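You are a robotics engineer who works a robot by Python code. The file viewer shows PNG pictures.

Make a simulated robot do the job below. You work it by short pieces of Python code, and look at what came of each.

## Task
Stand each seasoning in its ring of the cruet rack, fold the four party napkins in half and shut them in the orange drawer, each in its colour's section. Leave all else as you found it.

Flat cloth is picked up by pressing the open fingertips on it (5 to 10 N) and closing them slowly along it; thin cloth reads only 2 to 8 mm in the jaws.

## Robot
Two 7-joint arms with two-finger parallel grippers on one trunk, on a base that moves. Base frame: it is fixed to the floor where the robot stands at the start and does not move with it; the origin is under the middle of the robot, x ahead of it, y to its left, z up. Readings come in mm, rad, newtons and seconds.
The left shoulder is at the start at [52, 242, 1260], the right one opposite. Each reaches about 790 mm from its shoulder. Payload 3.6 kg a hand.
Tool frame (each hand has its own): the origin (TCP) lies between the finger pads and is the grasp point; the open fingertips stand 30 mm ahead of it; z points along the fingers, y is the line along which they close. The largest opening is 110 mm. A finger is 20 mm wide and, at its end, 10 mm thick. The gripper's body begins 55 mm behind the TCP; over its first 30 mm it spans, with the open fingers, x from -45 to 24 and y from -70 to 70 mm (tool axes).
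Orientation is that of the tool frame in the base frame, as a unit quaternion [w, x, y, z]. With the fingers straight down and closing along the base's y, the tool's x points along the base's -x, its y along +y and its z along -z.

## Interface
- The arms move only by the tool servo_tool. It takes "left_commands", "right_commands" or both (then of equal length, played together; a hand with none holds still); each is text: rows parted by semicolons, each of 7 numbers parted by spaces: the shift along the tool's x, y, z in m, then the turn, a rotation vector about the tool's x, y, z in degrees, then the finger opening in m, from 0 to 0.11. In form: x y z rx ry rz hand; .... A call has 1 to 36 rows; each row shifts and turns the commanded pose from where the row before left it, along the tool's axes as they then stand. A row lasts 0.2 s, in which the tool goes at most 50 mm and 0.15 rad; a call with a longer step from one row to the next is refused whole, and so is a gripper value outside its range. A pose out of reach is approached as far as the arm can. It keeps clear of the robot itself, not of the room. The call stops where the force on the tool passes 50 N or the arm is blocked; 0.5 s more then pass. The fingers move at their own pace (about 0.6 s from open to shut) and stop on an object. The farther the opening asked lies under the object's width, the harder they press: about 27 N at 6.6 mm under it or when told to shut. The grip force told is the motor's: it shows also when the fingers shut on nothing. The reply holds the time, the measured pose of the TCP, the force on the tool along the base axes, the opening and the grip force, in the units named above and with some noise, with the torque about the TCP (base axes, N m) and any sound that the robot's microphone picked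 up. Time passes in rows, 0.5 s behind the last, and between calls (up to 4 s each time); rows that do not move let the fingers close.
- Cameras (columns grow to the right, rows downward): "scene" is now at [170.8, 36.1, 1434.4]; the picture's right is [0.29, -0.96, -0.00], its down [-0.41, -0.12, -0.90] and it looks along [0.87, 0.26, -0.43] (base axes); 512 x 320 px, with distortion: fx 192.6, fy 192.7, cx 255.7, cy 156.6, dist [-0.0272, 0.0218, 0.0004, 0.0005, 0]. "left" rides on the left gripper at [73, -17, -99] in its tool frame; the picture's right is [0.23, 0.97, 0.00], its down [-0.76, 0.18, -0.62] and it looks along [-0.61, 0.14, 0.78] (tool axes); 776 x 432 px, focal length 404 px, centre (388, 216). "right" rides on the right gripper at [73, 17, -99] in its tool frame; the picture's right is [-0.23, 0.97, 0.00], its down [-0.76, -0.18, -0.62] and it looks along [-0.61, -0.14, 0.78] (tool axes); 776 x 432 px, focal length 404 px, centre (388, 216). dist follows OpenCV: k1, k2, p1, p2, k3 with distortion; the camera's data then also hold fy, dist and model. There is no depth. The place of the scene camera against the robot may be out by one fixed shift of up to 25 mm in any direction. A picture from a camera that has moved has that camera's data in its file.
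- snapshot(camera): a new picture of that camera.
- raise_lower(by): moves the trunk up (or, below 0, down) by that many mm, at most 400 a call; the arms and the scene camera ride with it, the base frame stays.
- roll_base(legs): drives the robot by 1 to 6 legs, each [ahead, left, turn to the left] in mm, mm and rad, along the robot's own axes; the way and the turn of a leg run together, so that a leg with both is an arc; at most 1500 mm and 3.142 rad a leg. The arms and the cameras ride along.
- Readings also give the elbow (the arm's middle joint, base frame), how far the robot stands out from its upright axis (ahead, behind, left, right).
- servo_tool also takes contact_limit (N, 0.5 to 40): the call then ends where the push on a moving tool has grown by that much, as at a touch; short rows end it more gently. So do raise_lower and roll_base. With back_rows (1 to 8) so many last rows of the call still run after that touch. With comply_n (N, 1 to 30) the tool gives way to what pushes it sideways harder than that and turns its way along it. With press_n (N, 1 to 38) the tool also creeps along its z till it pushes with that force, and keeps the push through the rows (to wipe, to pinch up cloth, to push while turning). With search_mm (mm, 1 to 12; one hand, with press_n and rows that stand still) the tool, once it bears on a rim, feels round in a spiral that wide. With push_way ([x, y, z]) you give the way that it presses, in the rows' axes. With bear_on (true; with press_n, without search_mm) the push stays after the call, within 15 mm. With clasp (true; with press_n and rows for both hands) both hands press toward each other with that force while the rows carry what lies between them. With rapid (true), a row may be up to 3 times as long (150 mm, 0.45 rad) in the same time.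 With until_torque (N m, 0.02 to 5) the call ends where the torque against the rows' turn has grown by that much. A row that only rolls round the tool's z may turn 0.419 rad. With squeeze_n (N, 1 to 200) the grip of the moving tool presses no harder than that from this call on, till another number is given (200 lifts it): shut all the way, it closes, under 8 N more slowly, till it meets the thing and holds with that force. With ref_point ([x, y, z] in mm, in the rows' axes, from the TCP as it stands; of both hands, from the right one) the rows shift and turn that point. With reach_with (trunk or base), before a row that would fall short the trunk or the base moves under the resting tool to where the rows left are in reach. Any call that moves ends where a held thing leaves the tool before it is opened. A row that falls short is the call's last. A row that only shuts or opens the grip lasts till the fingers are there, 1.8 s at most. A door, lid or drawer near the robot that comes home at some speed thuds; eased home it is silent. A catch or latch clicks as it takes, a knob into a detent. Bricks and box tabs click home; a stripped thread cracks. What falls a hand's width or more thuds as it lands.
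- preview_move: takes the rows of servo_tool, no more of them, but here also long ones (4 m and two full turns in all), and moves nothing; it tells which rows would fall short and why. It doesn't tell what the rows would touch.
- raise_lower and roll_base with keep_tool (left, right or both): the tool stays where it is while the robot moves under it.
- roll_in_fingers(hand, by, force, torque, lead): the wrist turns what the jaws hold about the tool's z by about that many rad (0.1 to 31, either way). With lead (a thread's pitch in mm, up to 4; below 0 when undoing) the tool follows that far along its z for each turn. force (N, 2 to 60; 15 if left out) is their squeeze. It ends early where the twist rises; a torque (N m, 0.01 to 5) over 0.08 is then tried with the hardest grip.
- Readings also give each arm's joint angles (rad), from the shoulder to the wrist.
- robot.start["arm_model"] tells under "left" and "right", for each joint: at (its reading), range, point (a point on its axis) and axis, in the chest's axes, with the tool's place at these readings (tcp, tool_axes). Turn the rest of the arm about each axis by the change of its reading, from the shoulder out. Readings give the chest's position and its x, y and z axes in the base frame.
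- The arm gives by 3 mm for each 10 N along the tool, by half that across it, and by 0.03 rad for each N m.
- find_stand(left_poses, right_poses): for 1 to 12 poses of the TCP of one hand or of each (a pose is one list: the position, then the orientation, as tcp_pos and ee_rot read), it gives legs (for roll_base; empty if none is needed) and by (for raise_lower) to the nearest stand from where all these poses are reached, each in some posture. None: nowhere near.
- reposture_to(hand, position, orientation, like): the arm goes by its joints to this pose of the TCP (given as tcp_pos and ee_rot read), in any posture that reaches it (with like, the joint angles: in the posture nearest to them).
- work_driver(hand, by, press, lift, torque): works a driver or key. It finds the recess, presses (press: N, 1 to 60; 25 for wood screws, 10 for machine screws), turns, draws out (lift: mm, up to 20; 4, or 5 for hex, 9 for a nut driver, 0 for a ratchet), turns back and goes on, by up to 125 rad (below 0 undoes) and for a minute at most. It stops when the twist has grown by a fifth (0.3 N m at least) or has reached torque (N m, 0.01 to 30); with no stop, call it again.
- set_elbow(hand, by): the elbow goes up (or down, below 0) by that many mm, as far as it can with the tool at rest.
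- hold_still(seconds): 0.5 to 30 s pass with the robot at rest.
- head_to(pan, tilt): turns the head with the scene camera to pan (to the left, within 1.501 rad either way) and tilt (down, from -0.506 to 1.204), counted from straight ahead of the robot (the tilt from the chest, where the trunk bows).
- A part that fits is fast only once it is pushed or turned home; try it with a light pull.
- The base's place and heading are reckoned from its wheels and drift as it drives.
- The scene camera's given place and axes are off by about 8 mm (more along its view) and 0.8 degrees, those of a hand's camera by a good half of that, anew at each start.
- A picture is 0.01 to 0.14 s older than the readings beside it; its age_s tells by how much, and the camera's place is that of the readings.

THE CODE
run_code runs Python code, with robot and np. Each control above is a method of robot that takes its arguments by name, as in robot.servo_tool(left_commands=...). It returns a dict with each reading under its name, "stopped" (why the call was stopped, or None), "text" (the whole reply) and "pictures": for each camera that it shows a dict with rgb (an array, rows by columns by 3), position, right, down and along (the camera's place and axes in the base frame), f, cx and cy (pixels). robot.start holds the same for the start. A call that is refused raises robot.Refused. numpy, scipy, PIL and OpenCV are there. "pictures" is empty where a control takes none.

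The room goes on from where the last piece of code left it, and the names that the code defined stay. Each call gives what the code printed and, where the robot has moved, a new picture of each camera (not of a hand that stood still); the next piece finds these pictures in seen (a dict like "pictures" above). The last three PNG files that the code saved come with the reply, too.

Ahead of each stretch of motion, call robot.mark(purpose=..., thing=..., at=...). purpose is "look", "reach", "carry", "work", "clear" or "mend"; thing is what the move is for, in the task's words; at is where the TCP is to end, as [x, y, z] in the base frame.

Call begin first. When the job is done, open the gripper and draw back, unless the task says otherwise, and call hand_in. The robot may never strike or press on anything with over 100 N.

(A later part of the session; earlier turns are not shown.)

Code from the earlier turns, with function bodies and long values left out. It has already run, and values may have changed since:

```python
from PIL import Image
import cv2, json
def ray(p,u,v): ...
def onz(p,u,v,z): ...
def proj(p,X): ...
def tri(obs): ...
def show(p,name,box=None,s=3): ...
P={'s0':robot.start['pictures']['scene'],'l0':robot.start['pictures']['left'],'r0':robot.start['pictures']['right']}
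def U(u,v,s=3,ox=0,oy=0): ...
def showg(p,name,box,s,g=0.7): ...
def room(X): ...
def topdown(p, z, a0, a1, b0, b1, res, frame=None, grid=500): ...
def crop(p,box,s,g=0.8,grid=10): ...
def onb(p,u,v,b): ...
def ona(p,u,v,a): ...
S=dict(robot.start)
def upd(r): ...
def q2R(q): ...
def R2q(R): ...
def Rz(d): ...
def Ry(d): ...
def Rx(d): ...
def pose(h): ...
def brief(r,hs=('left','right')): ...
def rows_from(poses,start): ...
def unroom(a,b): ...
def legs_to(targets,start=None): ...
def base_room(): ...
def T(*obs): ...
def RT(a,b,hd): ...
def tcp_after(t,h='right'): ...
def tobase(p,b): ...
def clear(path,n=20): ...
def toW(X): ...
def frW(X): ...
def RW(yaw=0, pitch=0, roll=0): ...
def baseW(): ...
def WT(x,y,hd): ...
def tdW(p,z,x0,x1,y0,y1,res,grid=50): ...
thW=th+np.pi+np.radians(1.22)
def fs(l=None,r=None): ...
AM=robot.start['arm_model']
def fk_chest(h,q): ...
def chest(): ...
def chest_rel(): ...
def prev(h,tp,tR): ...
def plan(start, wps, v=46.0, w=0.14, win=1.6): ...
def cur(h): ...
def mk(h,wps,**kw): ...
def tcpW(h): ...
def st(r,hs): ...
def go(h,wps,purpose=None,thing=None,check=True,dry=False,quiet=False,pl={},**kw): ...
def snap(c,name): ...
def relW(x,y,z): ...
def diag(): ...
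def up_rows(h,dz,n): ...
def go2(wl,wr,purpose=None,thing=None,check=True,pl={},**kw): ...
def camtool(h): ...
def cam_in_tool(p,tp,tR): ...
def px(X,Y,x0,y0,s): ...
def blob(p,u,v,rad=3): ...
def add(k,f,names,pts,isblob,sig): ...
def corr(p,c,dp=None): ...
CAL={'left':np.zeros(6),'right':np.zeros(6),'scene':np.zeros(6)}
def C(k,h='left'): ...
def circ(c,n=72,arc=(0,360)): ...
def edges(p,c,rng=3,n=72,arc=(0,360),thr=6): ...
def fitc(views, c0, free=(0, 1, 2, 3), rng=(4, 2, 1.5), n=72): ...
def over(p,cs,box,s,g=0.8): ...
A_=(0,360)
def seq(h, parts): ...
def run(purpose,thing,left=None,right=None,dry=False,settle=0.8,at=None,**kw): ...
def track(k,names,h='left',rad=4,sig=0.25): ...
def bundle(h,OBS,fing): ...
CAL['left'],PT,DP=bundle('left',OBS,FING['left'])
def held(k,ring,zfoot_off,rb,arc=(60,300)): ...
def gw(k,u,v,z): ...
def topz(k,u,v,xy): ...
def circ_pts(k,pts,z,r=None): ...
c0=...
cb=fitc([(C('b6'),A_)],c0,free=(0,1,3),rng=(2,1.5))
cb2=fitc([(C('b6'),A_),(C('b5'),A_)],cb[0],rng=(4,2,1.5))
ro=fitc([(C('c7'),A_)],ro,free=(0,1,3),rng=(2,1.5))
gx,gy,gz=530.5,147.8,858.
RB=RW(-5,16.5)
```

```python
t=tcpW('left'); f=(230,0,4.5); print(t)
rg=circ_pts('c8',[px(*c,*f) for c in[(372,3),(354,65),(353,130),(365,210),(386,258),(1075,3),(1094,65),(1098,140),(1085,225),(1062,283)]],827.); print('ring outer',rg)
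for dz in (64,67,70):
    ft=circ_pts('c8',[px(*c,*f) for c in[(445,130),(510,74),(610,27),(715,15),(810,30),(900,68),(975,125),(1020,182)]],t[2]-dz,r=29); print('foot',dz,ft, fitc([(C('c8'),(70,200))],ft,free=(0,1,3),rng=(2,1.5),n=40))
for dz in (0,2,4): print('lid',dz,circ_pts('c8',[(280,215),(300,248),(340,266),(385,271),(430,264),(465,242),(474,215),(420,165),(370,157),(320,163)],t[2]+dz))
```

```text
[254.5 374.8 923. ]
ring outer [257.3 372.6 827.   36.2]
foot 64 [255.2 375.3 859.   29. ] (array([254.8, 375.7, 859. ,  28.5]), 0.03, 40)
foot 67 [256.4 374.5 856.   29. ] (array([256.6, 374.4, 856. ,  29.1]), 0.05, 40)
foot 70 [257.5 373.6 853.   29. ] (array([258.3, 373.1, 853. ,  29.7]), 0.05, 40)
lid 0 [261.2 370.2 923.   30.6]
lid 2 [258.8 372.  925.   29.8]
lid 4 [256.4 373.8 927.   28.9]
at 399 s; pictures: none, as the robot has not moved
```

```python
px_,py_,pz=t[0]+0.5,t[1]-1.5,873.5
r=run('carry','farofa into its brown ring',left=[('m',[([px_,py_,906],None,0,7),([px_,py_,885],None,None,7)])],settle=0); st(r,['left'])
F=np.array(r['left_contact_force'])
if np.linalg.norm(F-[0,0,-1.6])<6 and tcpW('left')[2]<888:
    r=run('carry','farofa into its brown ring',at=[px_,py_,pz],
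        left=[('m',[([px_,py_,pz],None,0,6)]),('w',1),('g',76),('m',[([px_-8,py_+8,930],None,None,20),([px_-20,py_,1030],RW(-50,10),None,35),([190,300,1045],RW(-70,0),50,35)])])
    snap('left','e1'); snap('scene','se1'); show(P['e1'],'a.png',None,2)
```

```text
8 rows, 1.9 s | None
t 400.8 stopped: None baseW [-257.1   26.4  -23.8]
  left W [255.  374.6 884.4] yaw,roll,pitch [-45.    0.3  16.7] F [ 1.4 -1.6 -0.7] w 57.3 gf 27.2 
    q [1.691, 1.969, -1.557, 1.953, 2.135, -1.463, 0.019] elbW [ -32.   519.2 1125.5]
  >> left joints allow a turn about the tool's z of: [3.142, -3.142]
17 rows, 5.0 s | None
t 406.6 stopped: None baseW [-257.2   26.4  -23.8]
  left W [ 190.   298.8 1044. ] yaw,roll,pitch [-70.1   0.2   0.2] F [0.  0.  0.4] w 49.9 gf 0.0 
    q [1.173, 1.85, -0.518, 2.103, 2.883, -2.382, 0.501] elbW [  16.2  504.2 1180.5]
  right W [-240.9 -532.5  738.5] yaw,roll,pitch [-89.6   0.3   1.4] F [ 0.4 -0.7  1.1] w 109.9 gf 0.0 
    q [0.721, 1.953, -1.276, 2.278, -2.114, 0.962, -1.737] elbW [-421.6 -493.7 1197.4]
  >> left_mean force: [0.04, 0.2, -0.13]
  >> right_mean force: [0.15, 0.05, -0.17]
at 407 s; pictures: scene, left, a.png
```

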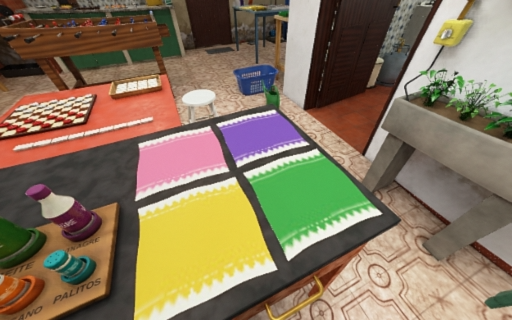

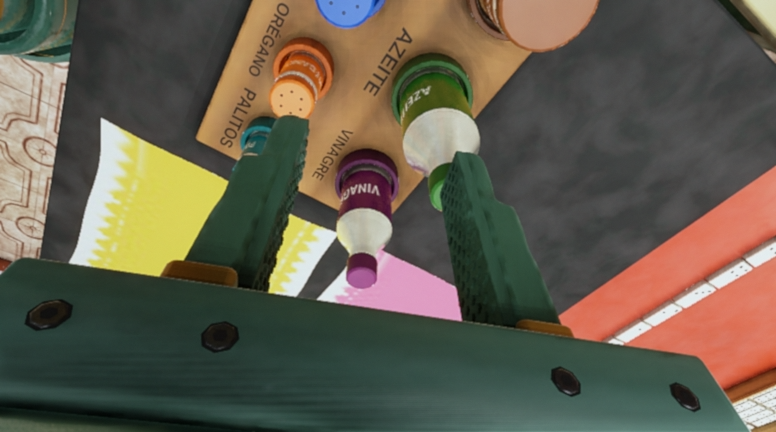

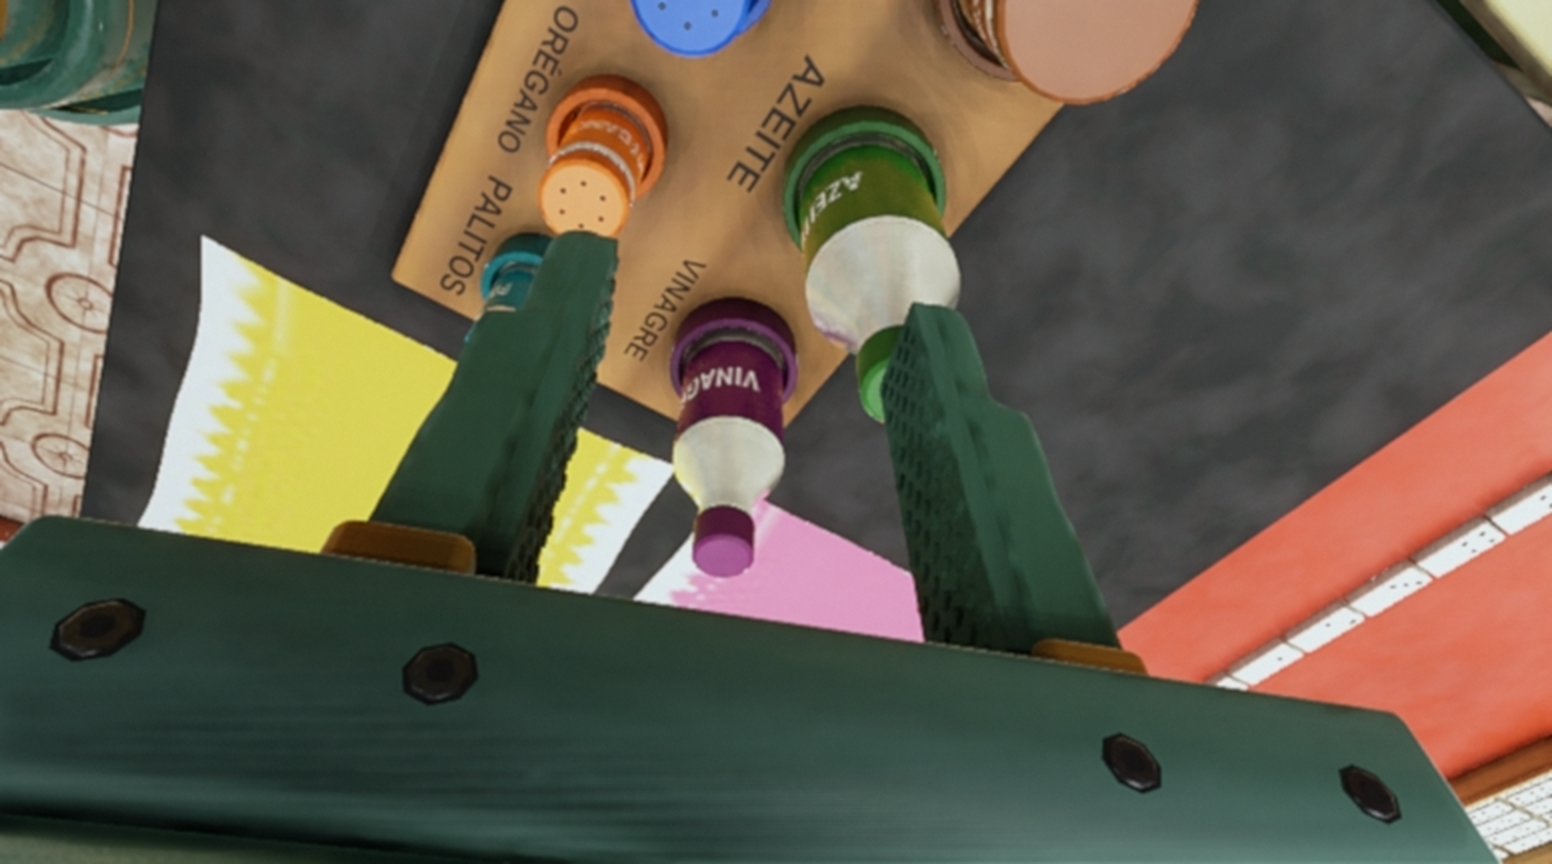

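```python
print(baseW(), tcpW('left'), tcpW('right'))
print(S.keys())
```

```text
[-257.2   26.4  -23.8] [ 190.   298.8 1044. ] [-240.9 -532.5  738.5]
dict_keys(['stopped', 'text', 'time_s', 'left_tcp_pos', 'left_ee_rot', 'left_contact_force', 'left_ft_torque', 'left_grip_width', 'left_grip_force', 'left_joint angles', 'left_elbow', 'right_tcp_pos', 'right_ee_rot', 'right_contact_force', 'right_ft_torque', 'right_grip_width', 'right_grip_force', 'right_joint angles', 'right_elbow', 'trunk travel left (down, up)', 'robot x, y, heading', 'stands out', 'chest position', 'chest axes', 'head pan, tilt', 'pictures', 'arm_model', "left joints allow a turn about the tool's z of", 'stops so far', 'stopped in leg 1', 'stopped in leg 2', 'cut short', 'stopped in row 25 (left hand)', "right joints allow a turn about the tool's z of", 'stopped in row 3 (left hand)', 'left_mean force', 'right_mean force', 'stopped in row 5 (left hand)', 'stopped in row 1 (left hand)', 'stopped in row 14 (left hand)', 'stopped in row 19 (left hand)', 'stopped in row 20 (left hand)', 'stopped in row 21 (left hand)', 'stopped in row 22 (left hand)', 'stopped in row 8 (left hand)', 'stopped in row 7 (left hand)'])
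at 407 s; pictures: none, as the robot has not moved
```

```python
p=snap('scene','n0'); show(p,'a.png',s=3)
p=snap('left','n0l'); show(p,'b.png',s=2)
p=snap('right','n0r'); show(p,'c.png',s=2)
print(CAL, DP.keys())
print(list(P.keys()))
```

```text
{'left': array([ 1.1, -0. ,  3.7,  0.3,  0.8,  0.1]), 'right': array([0., 0., 0., 0., 0., 0.]), 'scene': array([0., 0., 0., 0., 0., 0.])} dict_keys(['a1', 'a2', 'a3', 'a4', 'b1'])
['s0', 'l0', 'r0', 's1', 's2', 's3', 's4', 'l1', 's5', 'l2', 'r2', 'l3', 's6', 's7', 'l4', 's8', 's9', 'l5', 's10', 'l6', 'r6', 's11', 'l7', 'r7', 's12', 'l8', 's13', 's14', 'r9', 'l9', 'a1', 'sa1', 'ra1', 'a2', 'sa2', 'a3', 'ra3', 'tmp', 'a4', 'b1', 'rb1', 'c1', 'sc1', 'b2', 'sb2', 'c2', 'b3', 'c3', 'd1', 'sd1', 'd2', 'b4', 'c4', 'b5', 'sb5', 'c5', 'c6', 'd3', 'd4', 'sd4', 'c7', 'b6', 'sb6', 'c8', 'e1', 'se1', 'n0', 'n0l', 'n0r']
at 407 s; pictures: a.png, b.png, c.png
```

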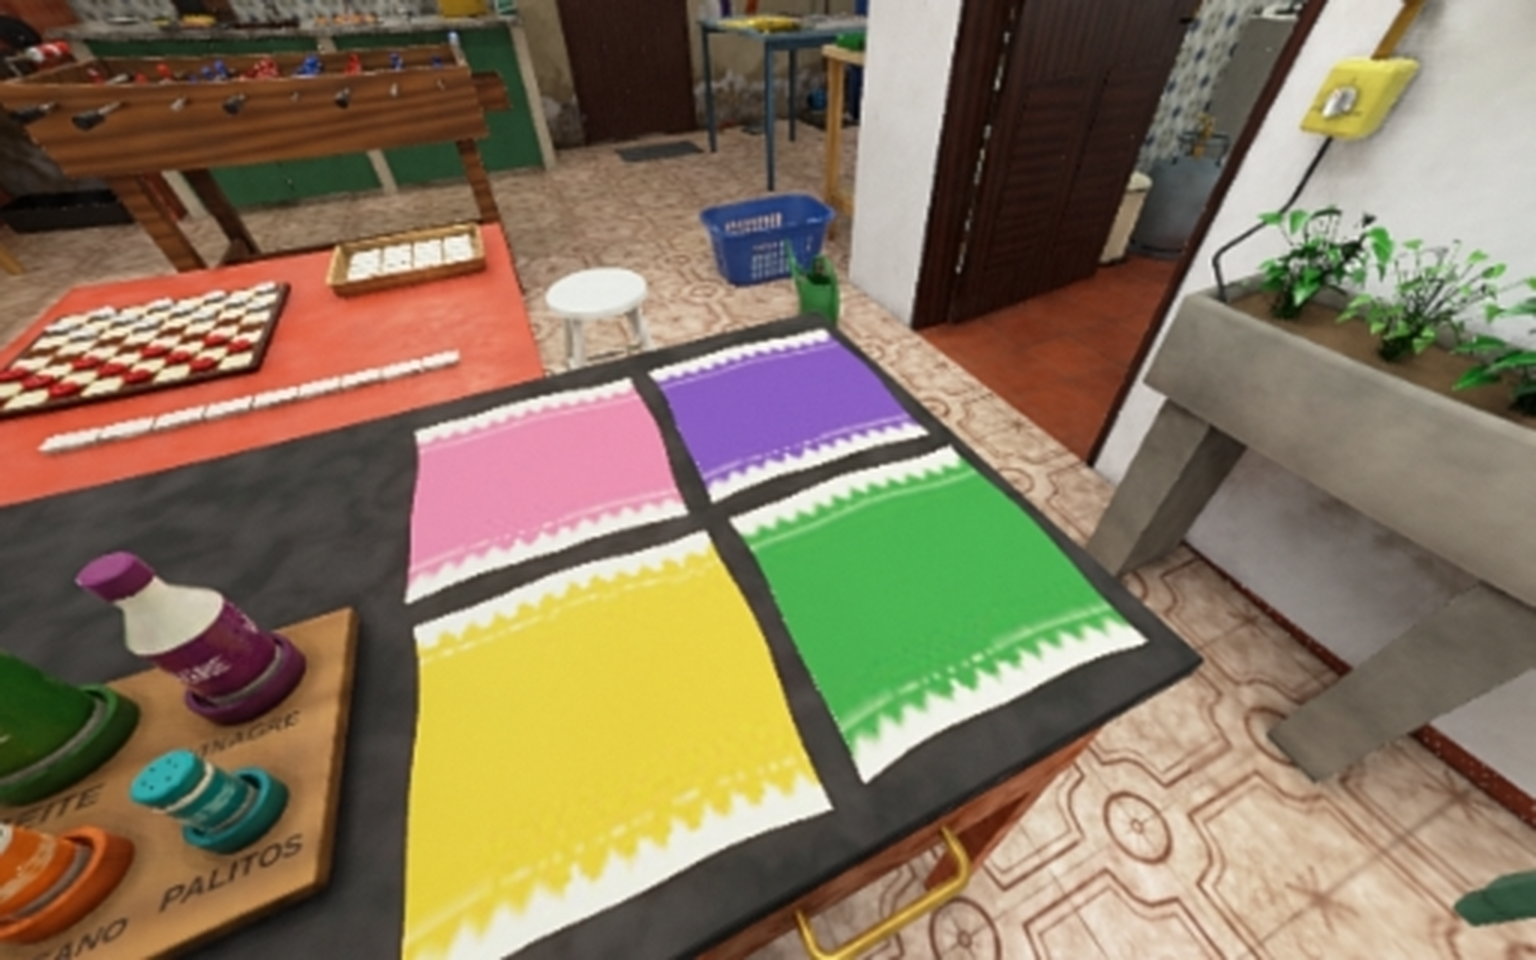

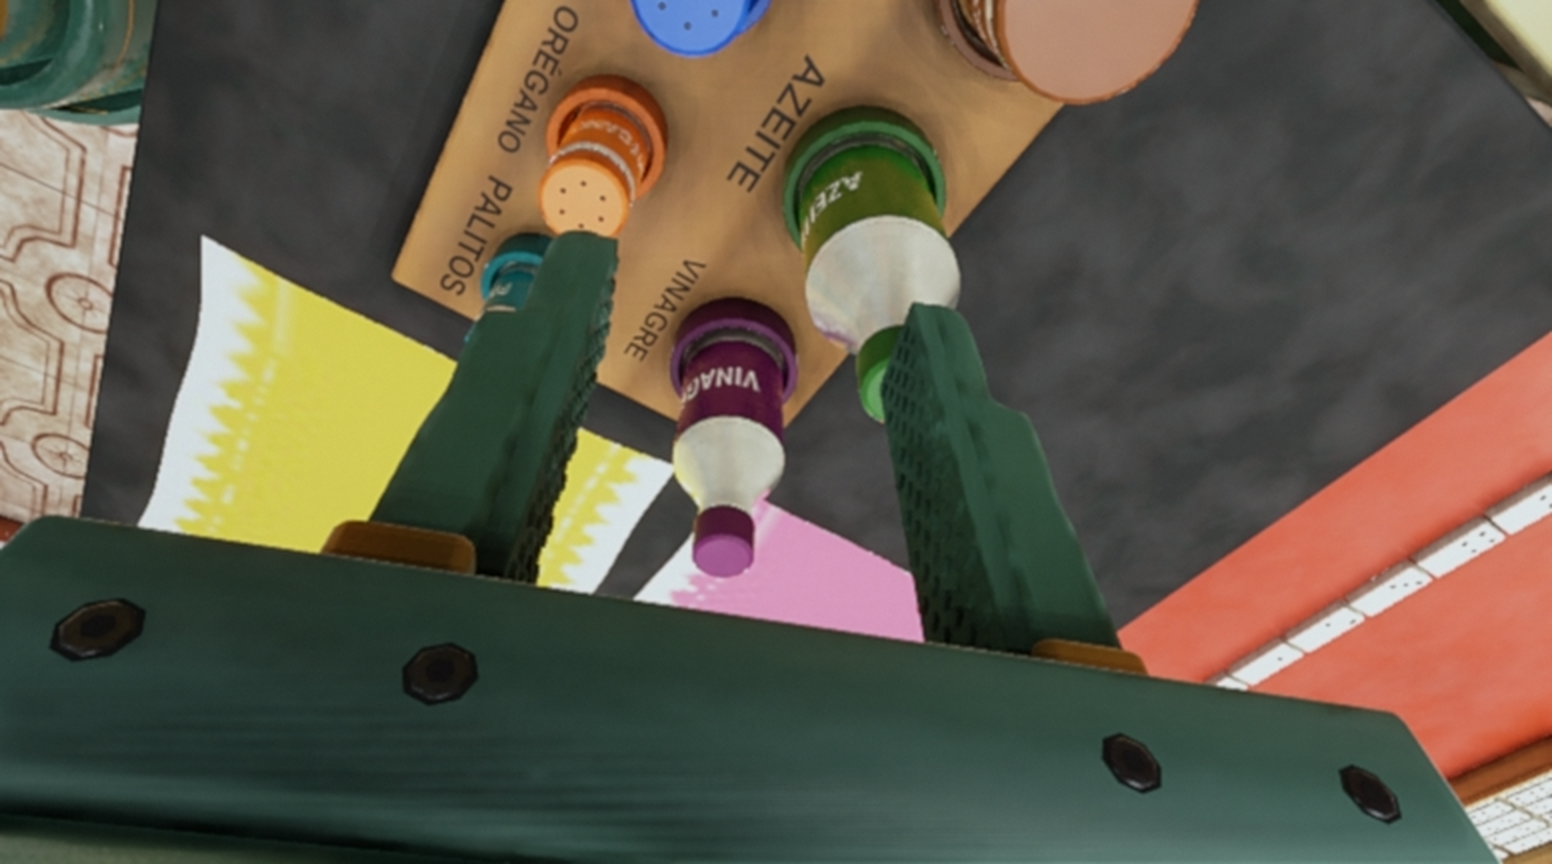

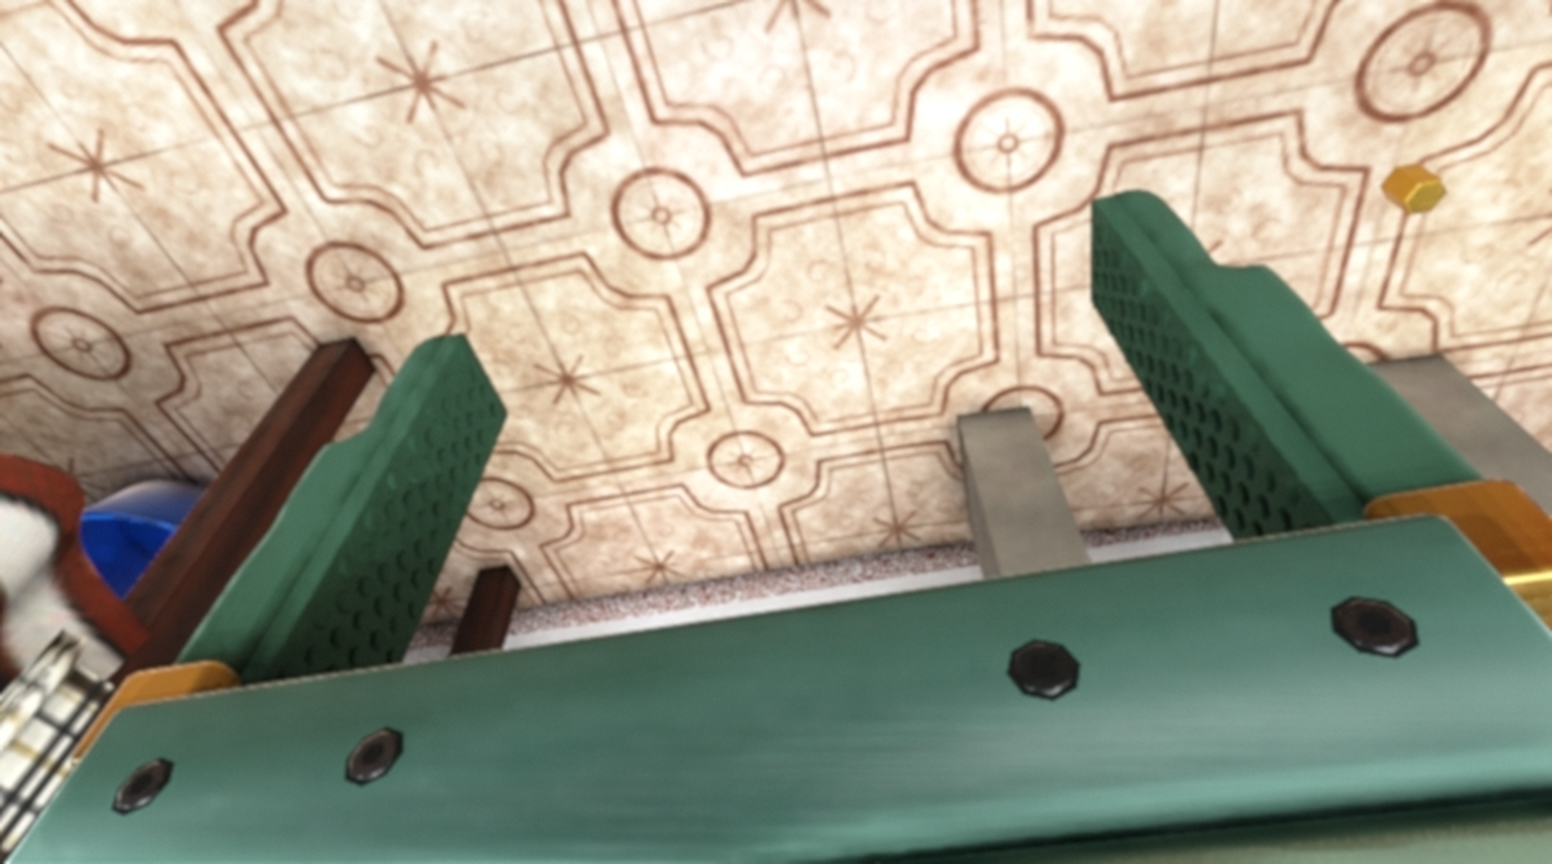

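```python
im=tdW(P['n0'],790,-60,660,-520,200,0.7,50); Image.fromarray(im).save('a.png')
for k in ['ra1','ra3','rb1','n0r']:
    print(k,toW(P[k]['position']))
ims=[P[k]['rgb'] for k in ['ra1','ra3','rb1','n0r']]
Image.fromarray(np.vstack([np.hstack(ims[:2]),np.hstack(ims[2:])])).save('b.png')
print(toW(onz(P['n0r'],707,94,-57)),toW(onz(P['n0r'],707,94,100)))
```

```text
ra1 [  51.2 -182.  1029.7]
ra3 [ -23.1 -244.6 1016.9]
rb1 [ -28.3 -244.2  961.3]
n0r [-225.9 -457.5  834.7]
[ 418.2 -994.8  -57. ] [ 304.8 -900.2  100. ]
at 407 s; pictures: a.png, b.png
```

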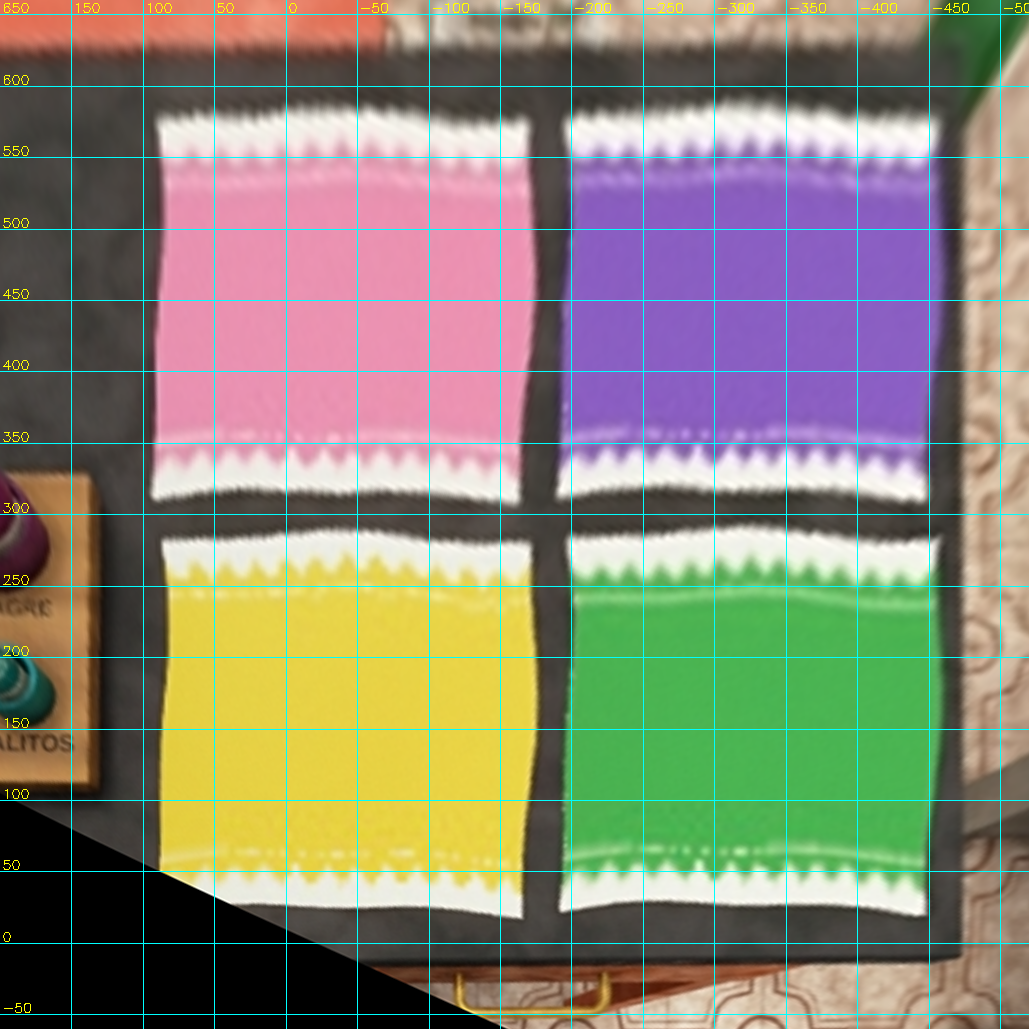

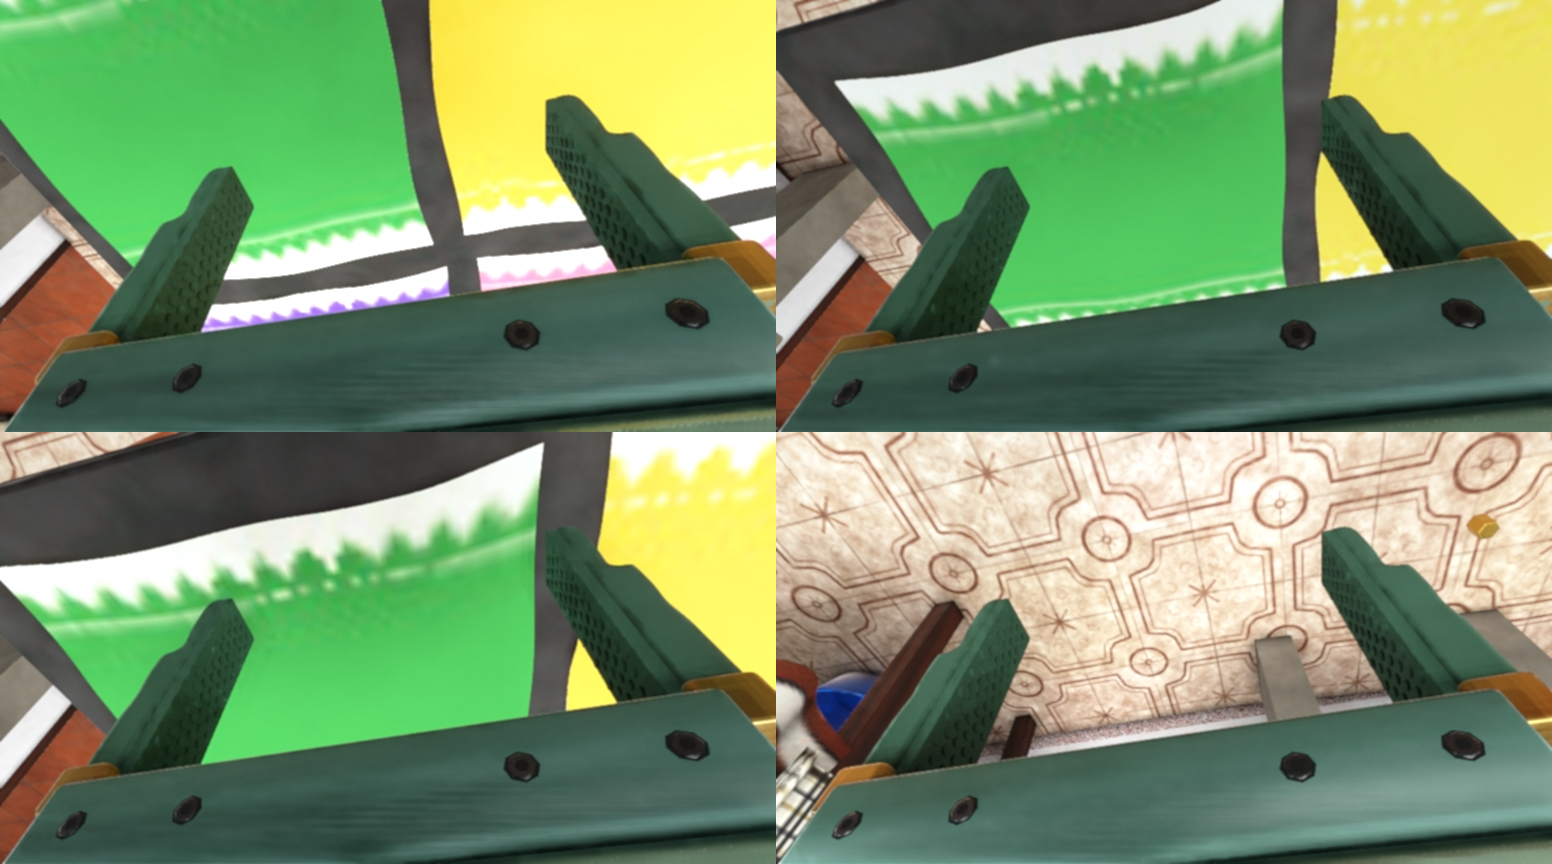

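```python
np.set_printoptions(precision=2,suppress=True)
for h in AM:
    print(h); 
    for k,v in AM[h].items(): print(' ',k,v)
print(chest_rel(),S['stands out'],S['trunk travel left (down, up)'])
print(robot.start['chest position'],robot.start['chest axes'],robot.start['trunk travel left (down, up)'],robot.start['stands out'])
for k in P:
    if k.startswith('s') : print(k,toW(P[k]['position']), Rz(-np.degrees(thW)).apply(P[k]['along']))
ks=['s10','s11','s12','s13','s14','sa1']
ims=[np.array(Image.fromarray(P[k]['rgb']).resize((768,480),Image.LANCZOS)) for k in ks]
Image.fromarray(np.vstack([np.hstack(ims[i:i+2]) for i in (0,2,4)])).save('a.png')
```

```text
left
  at [1.3268, 0.32132, -1.61757, 1.25315, 1.78268, -1.58842, 1.44269]
  range [[-1.15192, 2.96706], [-0.40143, 2.56563], [-2.56563, 2.56563], [0.03491, 2.51327], [-2.86234, 2.86234], [-2.86234, 2.86234], [-3.00197, 3.00197]]
  point [[19.3, 173.8, 0.2], [19.3, 241.8, 0.2], [105.5, 271.4, -21.2], [315.2, 312.7, -74.7], [390.3, 256.2, -97.1], [501.5, 99.1, -133.7], [506.4, 99.1, -188.5]]
  axis [[0.0, -1.0, 0.0001], [0.241, 0.0001, 0.9705], [-0.9209, -0.3157, 0.2287], [-0.2551, 0.0443, -0.9659], [-0.5677, 0.8018, 0.1867], [-0.9001, -0.1115, 0.4212], [-0.0897, 0.0002, 0.996]]
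  slides [False, False, False, False, False, False, False]
  tcp [518.5, 99.1, -322.9]
  tool_axes [[-0.996, -0.0011, -0.0897], [-0.0011, 1.0, -0.0002], [0.0897, -0.0002, -0.996]]
right
  at [1.28805, 0.74421, -1.67412, 1.49854, -2.24118, 1.42558, -2.73214]
  range [[-1.15192, 2.96706], [-0.40143, 2.56563], [-2.56563, 2.56563], [0.03491, 2.51327], [-2.86234, 2.86234], [-2.86234, 2.86234], [-3.00197, 3.00197]]
  point [[19.3, -173.6, 0.2], [19.3, -241.6, 0.2], [85.4, -305.0, -18.9], [257.7, -431.6, -72.0], [338.5, -390.1, -105.1], [469.3, -256.8, -164.0], [474.2, -256.8, -218.8]]
  axis [[0.0, -1.0, 0.0001], [-0.2784, -0.0001, -0.9605], [0.7065, -0.6775, -0.2048], [0.344, 0.0759, 0.9359], [0.6678, 0.6808, -0.3007], [-0.2989, 0.794, -0.5293], [0.0891, -0.0005, -0.996]]
  slides [False, False, False, False, False, False, False]
  tcp [486.3, -256.9, -353.2]
  tool_axes [[-0.996, -0.0002, -0.0891], [-0.0001, 1.0, -0.0005], [0.0891, -0.0005, -0.996]]
(array([  61.48,  -29.22, 1064.8 ]), np.float64(11.513569102668644), np.float64(0.04878353150497894)) [352.0, 287.0, 584.0, 637.0] [-234.0, 529.0]
[32.3, 0.5, 1261.7] [[0.996, 0.0, -0.0892], [0.0, 1.0, 0.0001], [0.0892, -0.0001, 0.996]] [-375.0, 388.0] [575.0, 315.0, 380.0, 501.0]
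s0 [1050.64 -978.01 1434.4 ] [-0.85  0.32 -0.43]
s1 [1165.42 -898.27 1433.  ] [-0.01  0.9  -0.44]
s2 [ 1055.04 -1049.81  1409.4 ] [-0.77 -0.19 -0.6 ]
s3 [1112.44 -980.17 1357.2 ] [-0.29  0.22 -0.93]
s4 [1236.71 -916.75 1445.7 ] [ 0.52  0.78 -0.34]
s5 [ 687.28 -814.93 1398.1 ] [-0.68  0.27 -0.68]
s6 [ 335.06 -727.83 1417.8 ] [-0.16  0.86 -0.48]
s7 [1350.62 -887.16 1590.7 ] [-0.6   0.52 -0.6 ]
s8 [1504.74 -872.6  1585.1 ] [ 0.46  0.61 -0.64]
s9 [1545.88 -899.49 1573.9 ] [ 0.57  0.39 -0.72]
s10 [1622.26 1168.84 1579.2 ] [-0.71  0.19 -0.68]
s11 [ 829.19 1288.94 1554.6 ] [-0.54 -0.07 -0.84]
s12 [ 707.65 1191.29 1614.4 ] [-0.34 -0.83 -0.44]
s13 [-679.   1294.02 1556.5 ] [-0.41 -0.8  -0.44]
s14 [-557.24   59.65 1340.7 ] [ 0.73 -0.02 -0.68]
sa1 [-196.9    60.85 1339.8 ] [ 0.73 -0.   -0.68]
sa2 [-195.01   60.52 1339.5 ] [ 0.73 -0.   -0.68]
sc1 [-197.6    60.76 1338.8 ] [ 0.73 -0.   -0.68]
sb2 [-197.66   60.68 1338.9 ] [ 0.73 -0.   -0.68]
sd1 [-197.18   60.81 1337.5 ] [ 0.73 -0.   -0.68]
sb5 [-144.33  -64.38 1345.3 ] [ 0.68 -0.28 -0.67]
sd4 [ -86.94  -85.64 1199.6 ] [ 0.68 -0.28 -0.67]
sb6 [ -87.76  -85.39 1201.5 ] [ 0.68 -0.28 -0.67]
se1 [ -87.24  -85.53 1200.  ] [ 0.68 -0.28 -0.67]
at 407 s; pictures: a.png
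```

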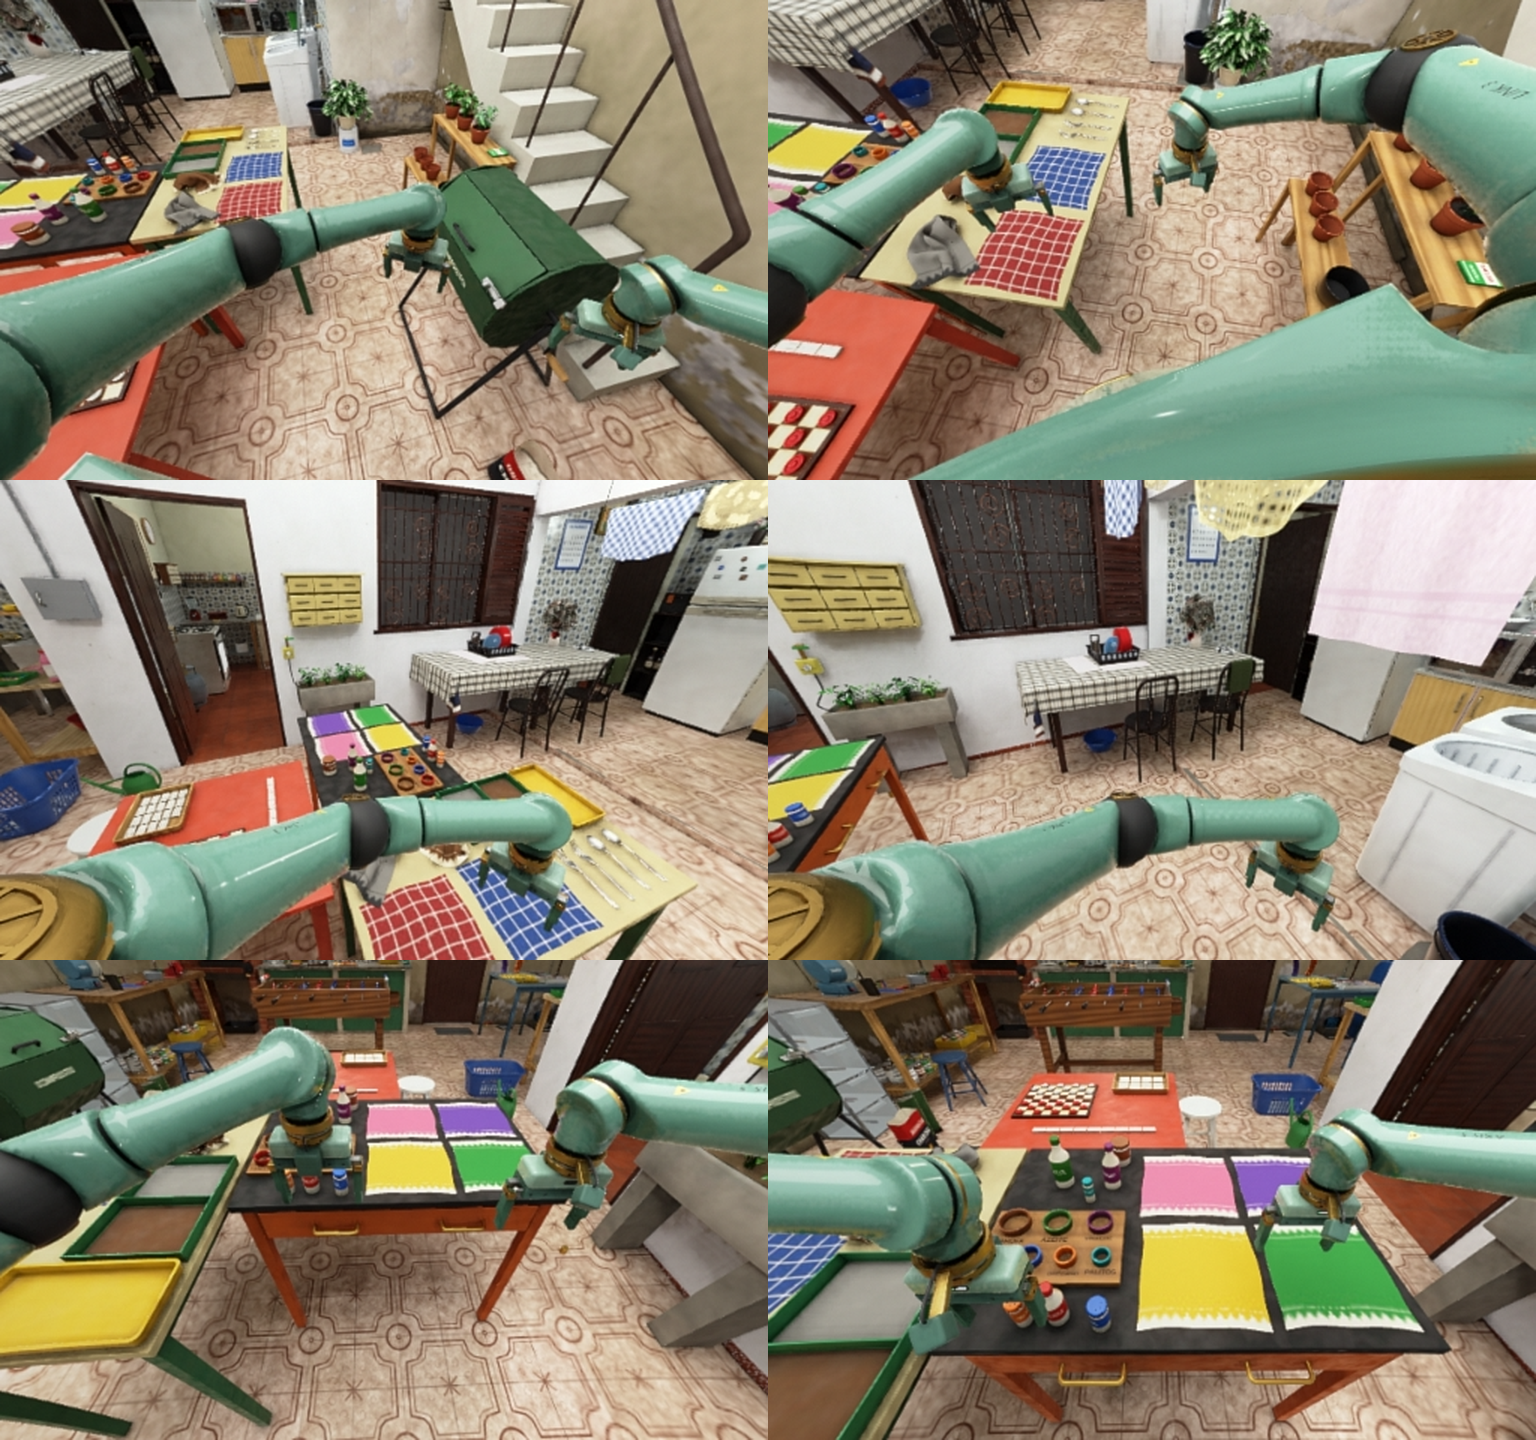

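```python
show(P['s14'],'a.png',(140,140,380,260),6)
show(P['sa1'],'b.png',(120,230,440,320),5)
ks=['l9','a1','a2','a3','a4','b1','c1','b2','c2','d1','d2','b5']
ims=[]
for k in ks:
    im=cv2.resize(P[k]['rgb'],(517,288),interpolation=cv2.INTER_AREA).copy(); cv2.putText(im,k,(5,20),0,0.7,(255,255,0),2); ims.append(im)
Image.fromarray(np.vstack([np.hstack(ims[i:i+3]) for i in (0,3,6,9)])).save('c.png')
```

```text
at 407 s; pictures: a.png, b.png, c.png
```

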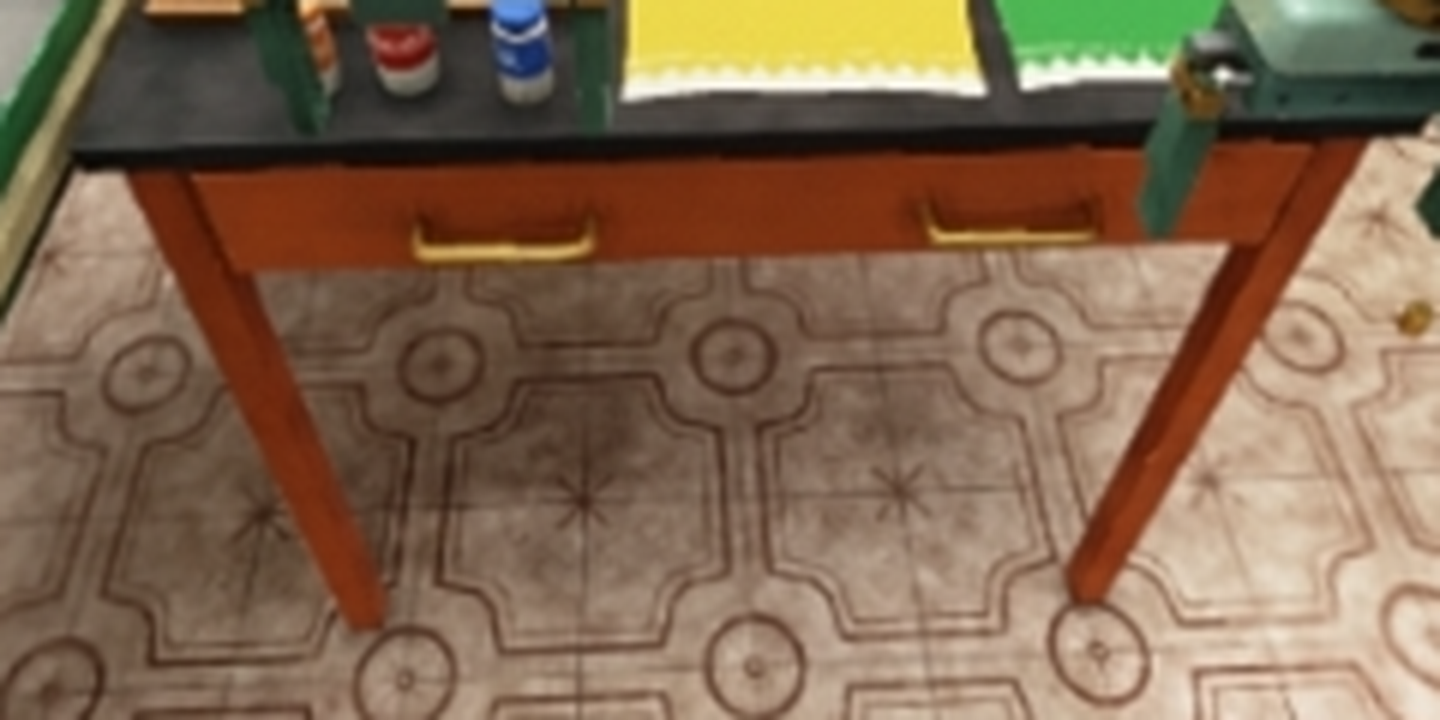

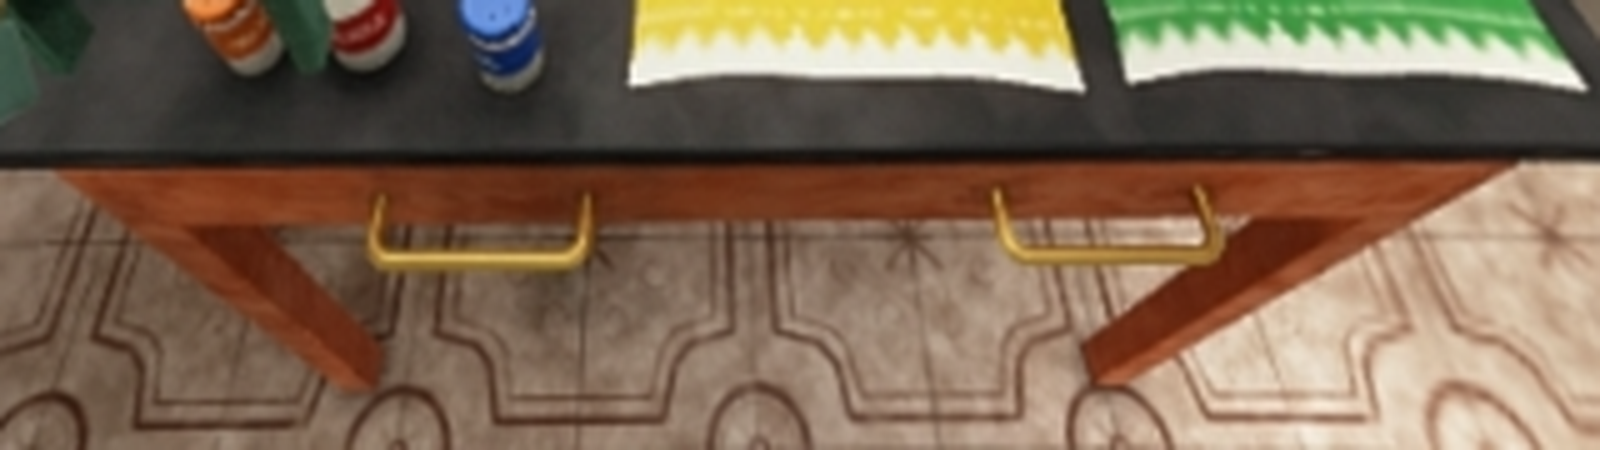

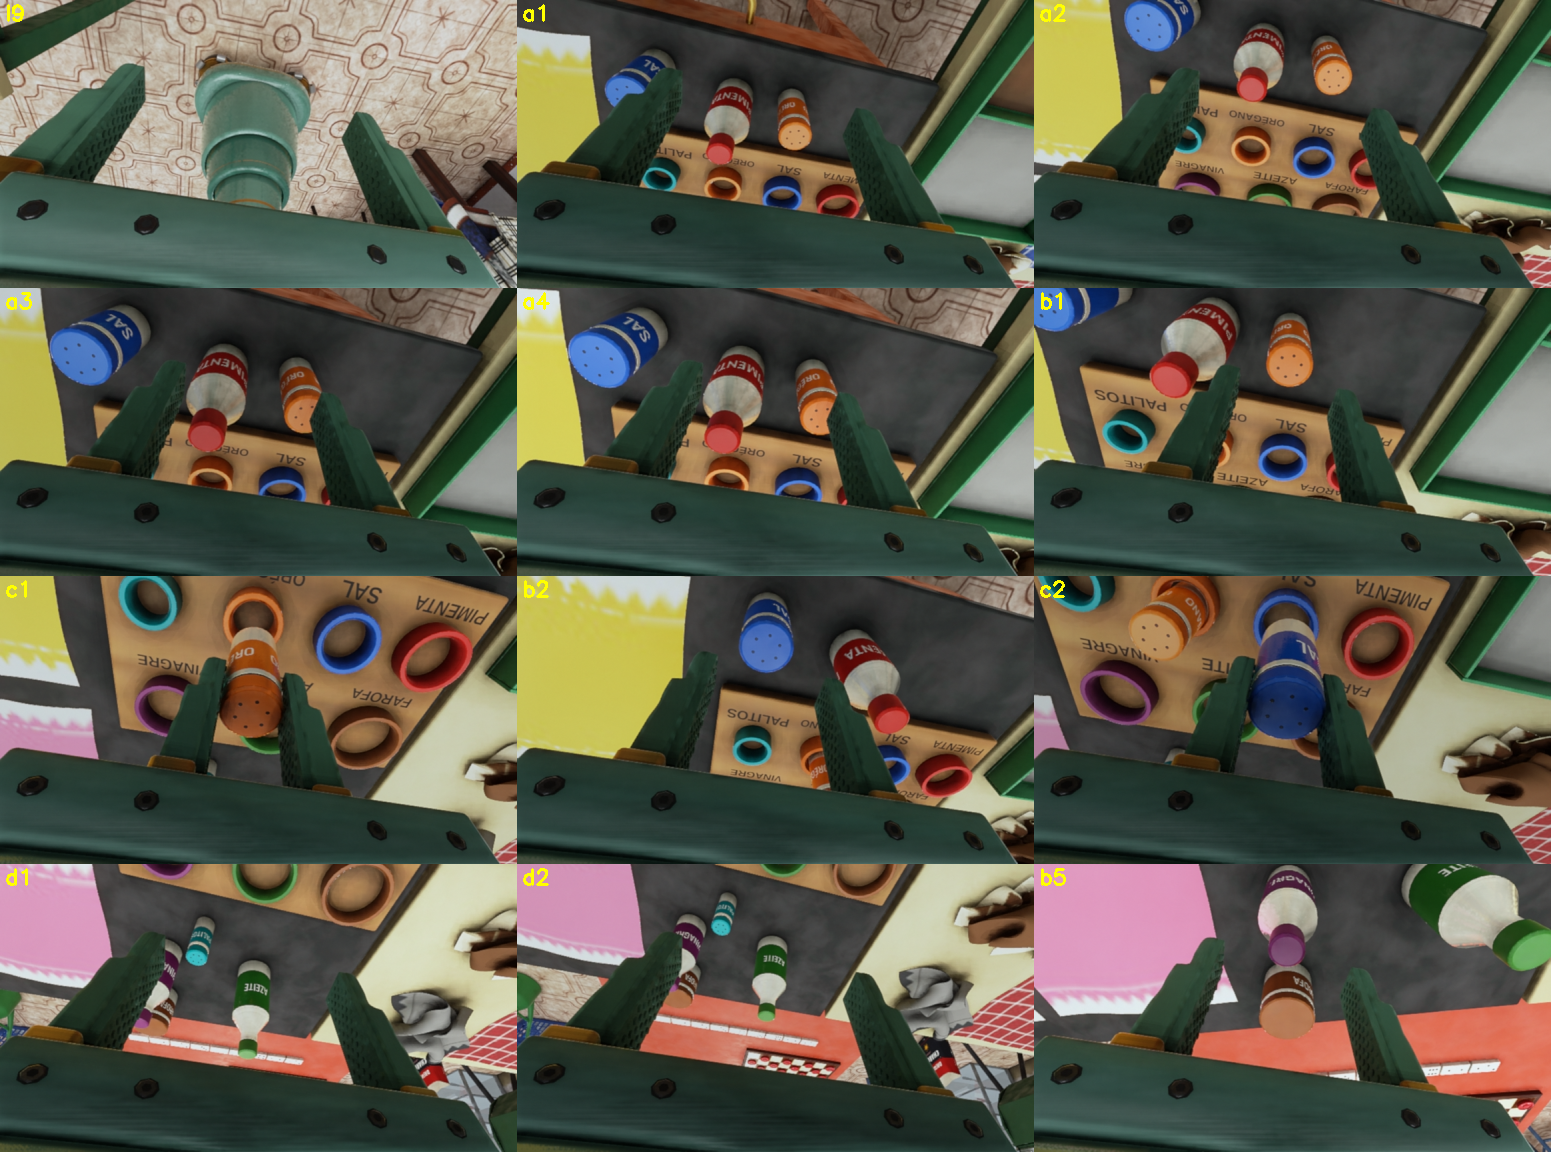

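```python
A_=lambda X,Y: px(X,Y,140,140,6); B_=lambda X,Y: px(X,Y,120,230,5)
pts={'Lbar':((505,248),(481,259)),'Lp1':((418,215),(381,196)),'Lp2':((588,211),(587,194)),'Rbar':((1013,235),(1112,255)),'Rp1':((925,203),(998,188)),'Rp2':((1085,199),(1200,186)),
'BL':((252,274),(188,229)),'BR':((1228,245),(1335,218)),'yNL':((621,100),(629,88)),'yNR':((989,96),(1086,94)),'gNL':((1023,89),(1127,85)),'legL':((365,630),(355,393)),'legR':((1087,603),(1105,386))}
for n,(a,b) in pts.items():
    X,e=tri([(P['s14'],*A_(*a)),(P['sa1'],*B_(*b))])[:2]; print(n,toW(X),e)
```

```text
Lbar [-48.19 171.49 732.58] [1.2, 1.2]
Lp1 [-17.18 233.98 733.16] [2.0, 2.0]
Lp2 [-15.58 116.01 731.56] [1.5, 1.5]
Rbar [ -45.96 -176.56  729.98] [0.4, 0.4]
Rp1 [ -11.41 -122.38  726.66] [0.8, 0.8]
Rp2 [ -10.6  -239.12  726.15] [1.8, 1.8]
BL [-17.8  365.22 673.42] [1.8, 1.8]
BR [  -8.37 -356.31  663.37] [6.1, 6.1]
yNL [ 12.35  89.86 811.12] [1.4, 1.4]
yNR [   9.13 -157.03  809.91] [0.5, 0.5]
gNL [  13.14 -180.39  811.72] [1.0, 1.0]
legL [  2.32 421.06   3.49] [1.0, 1.0]
legR [  10.88 -416.9   -10.33] [1.2, 1.2]
at 407 s; pictures: none, as the robot has not moved
```

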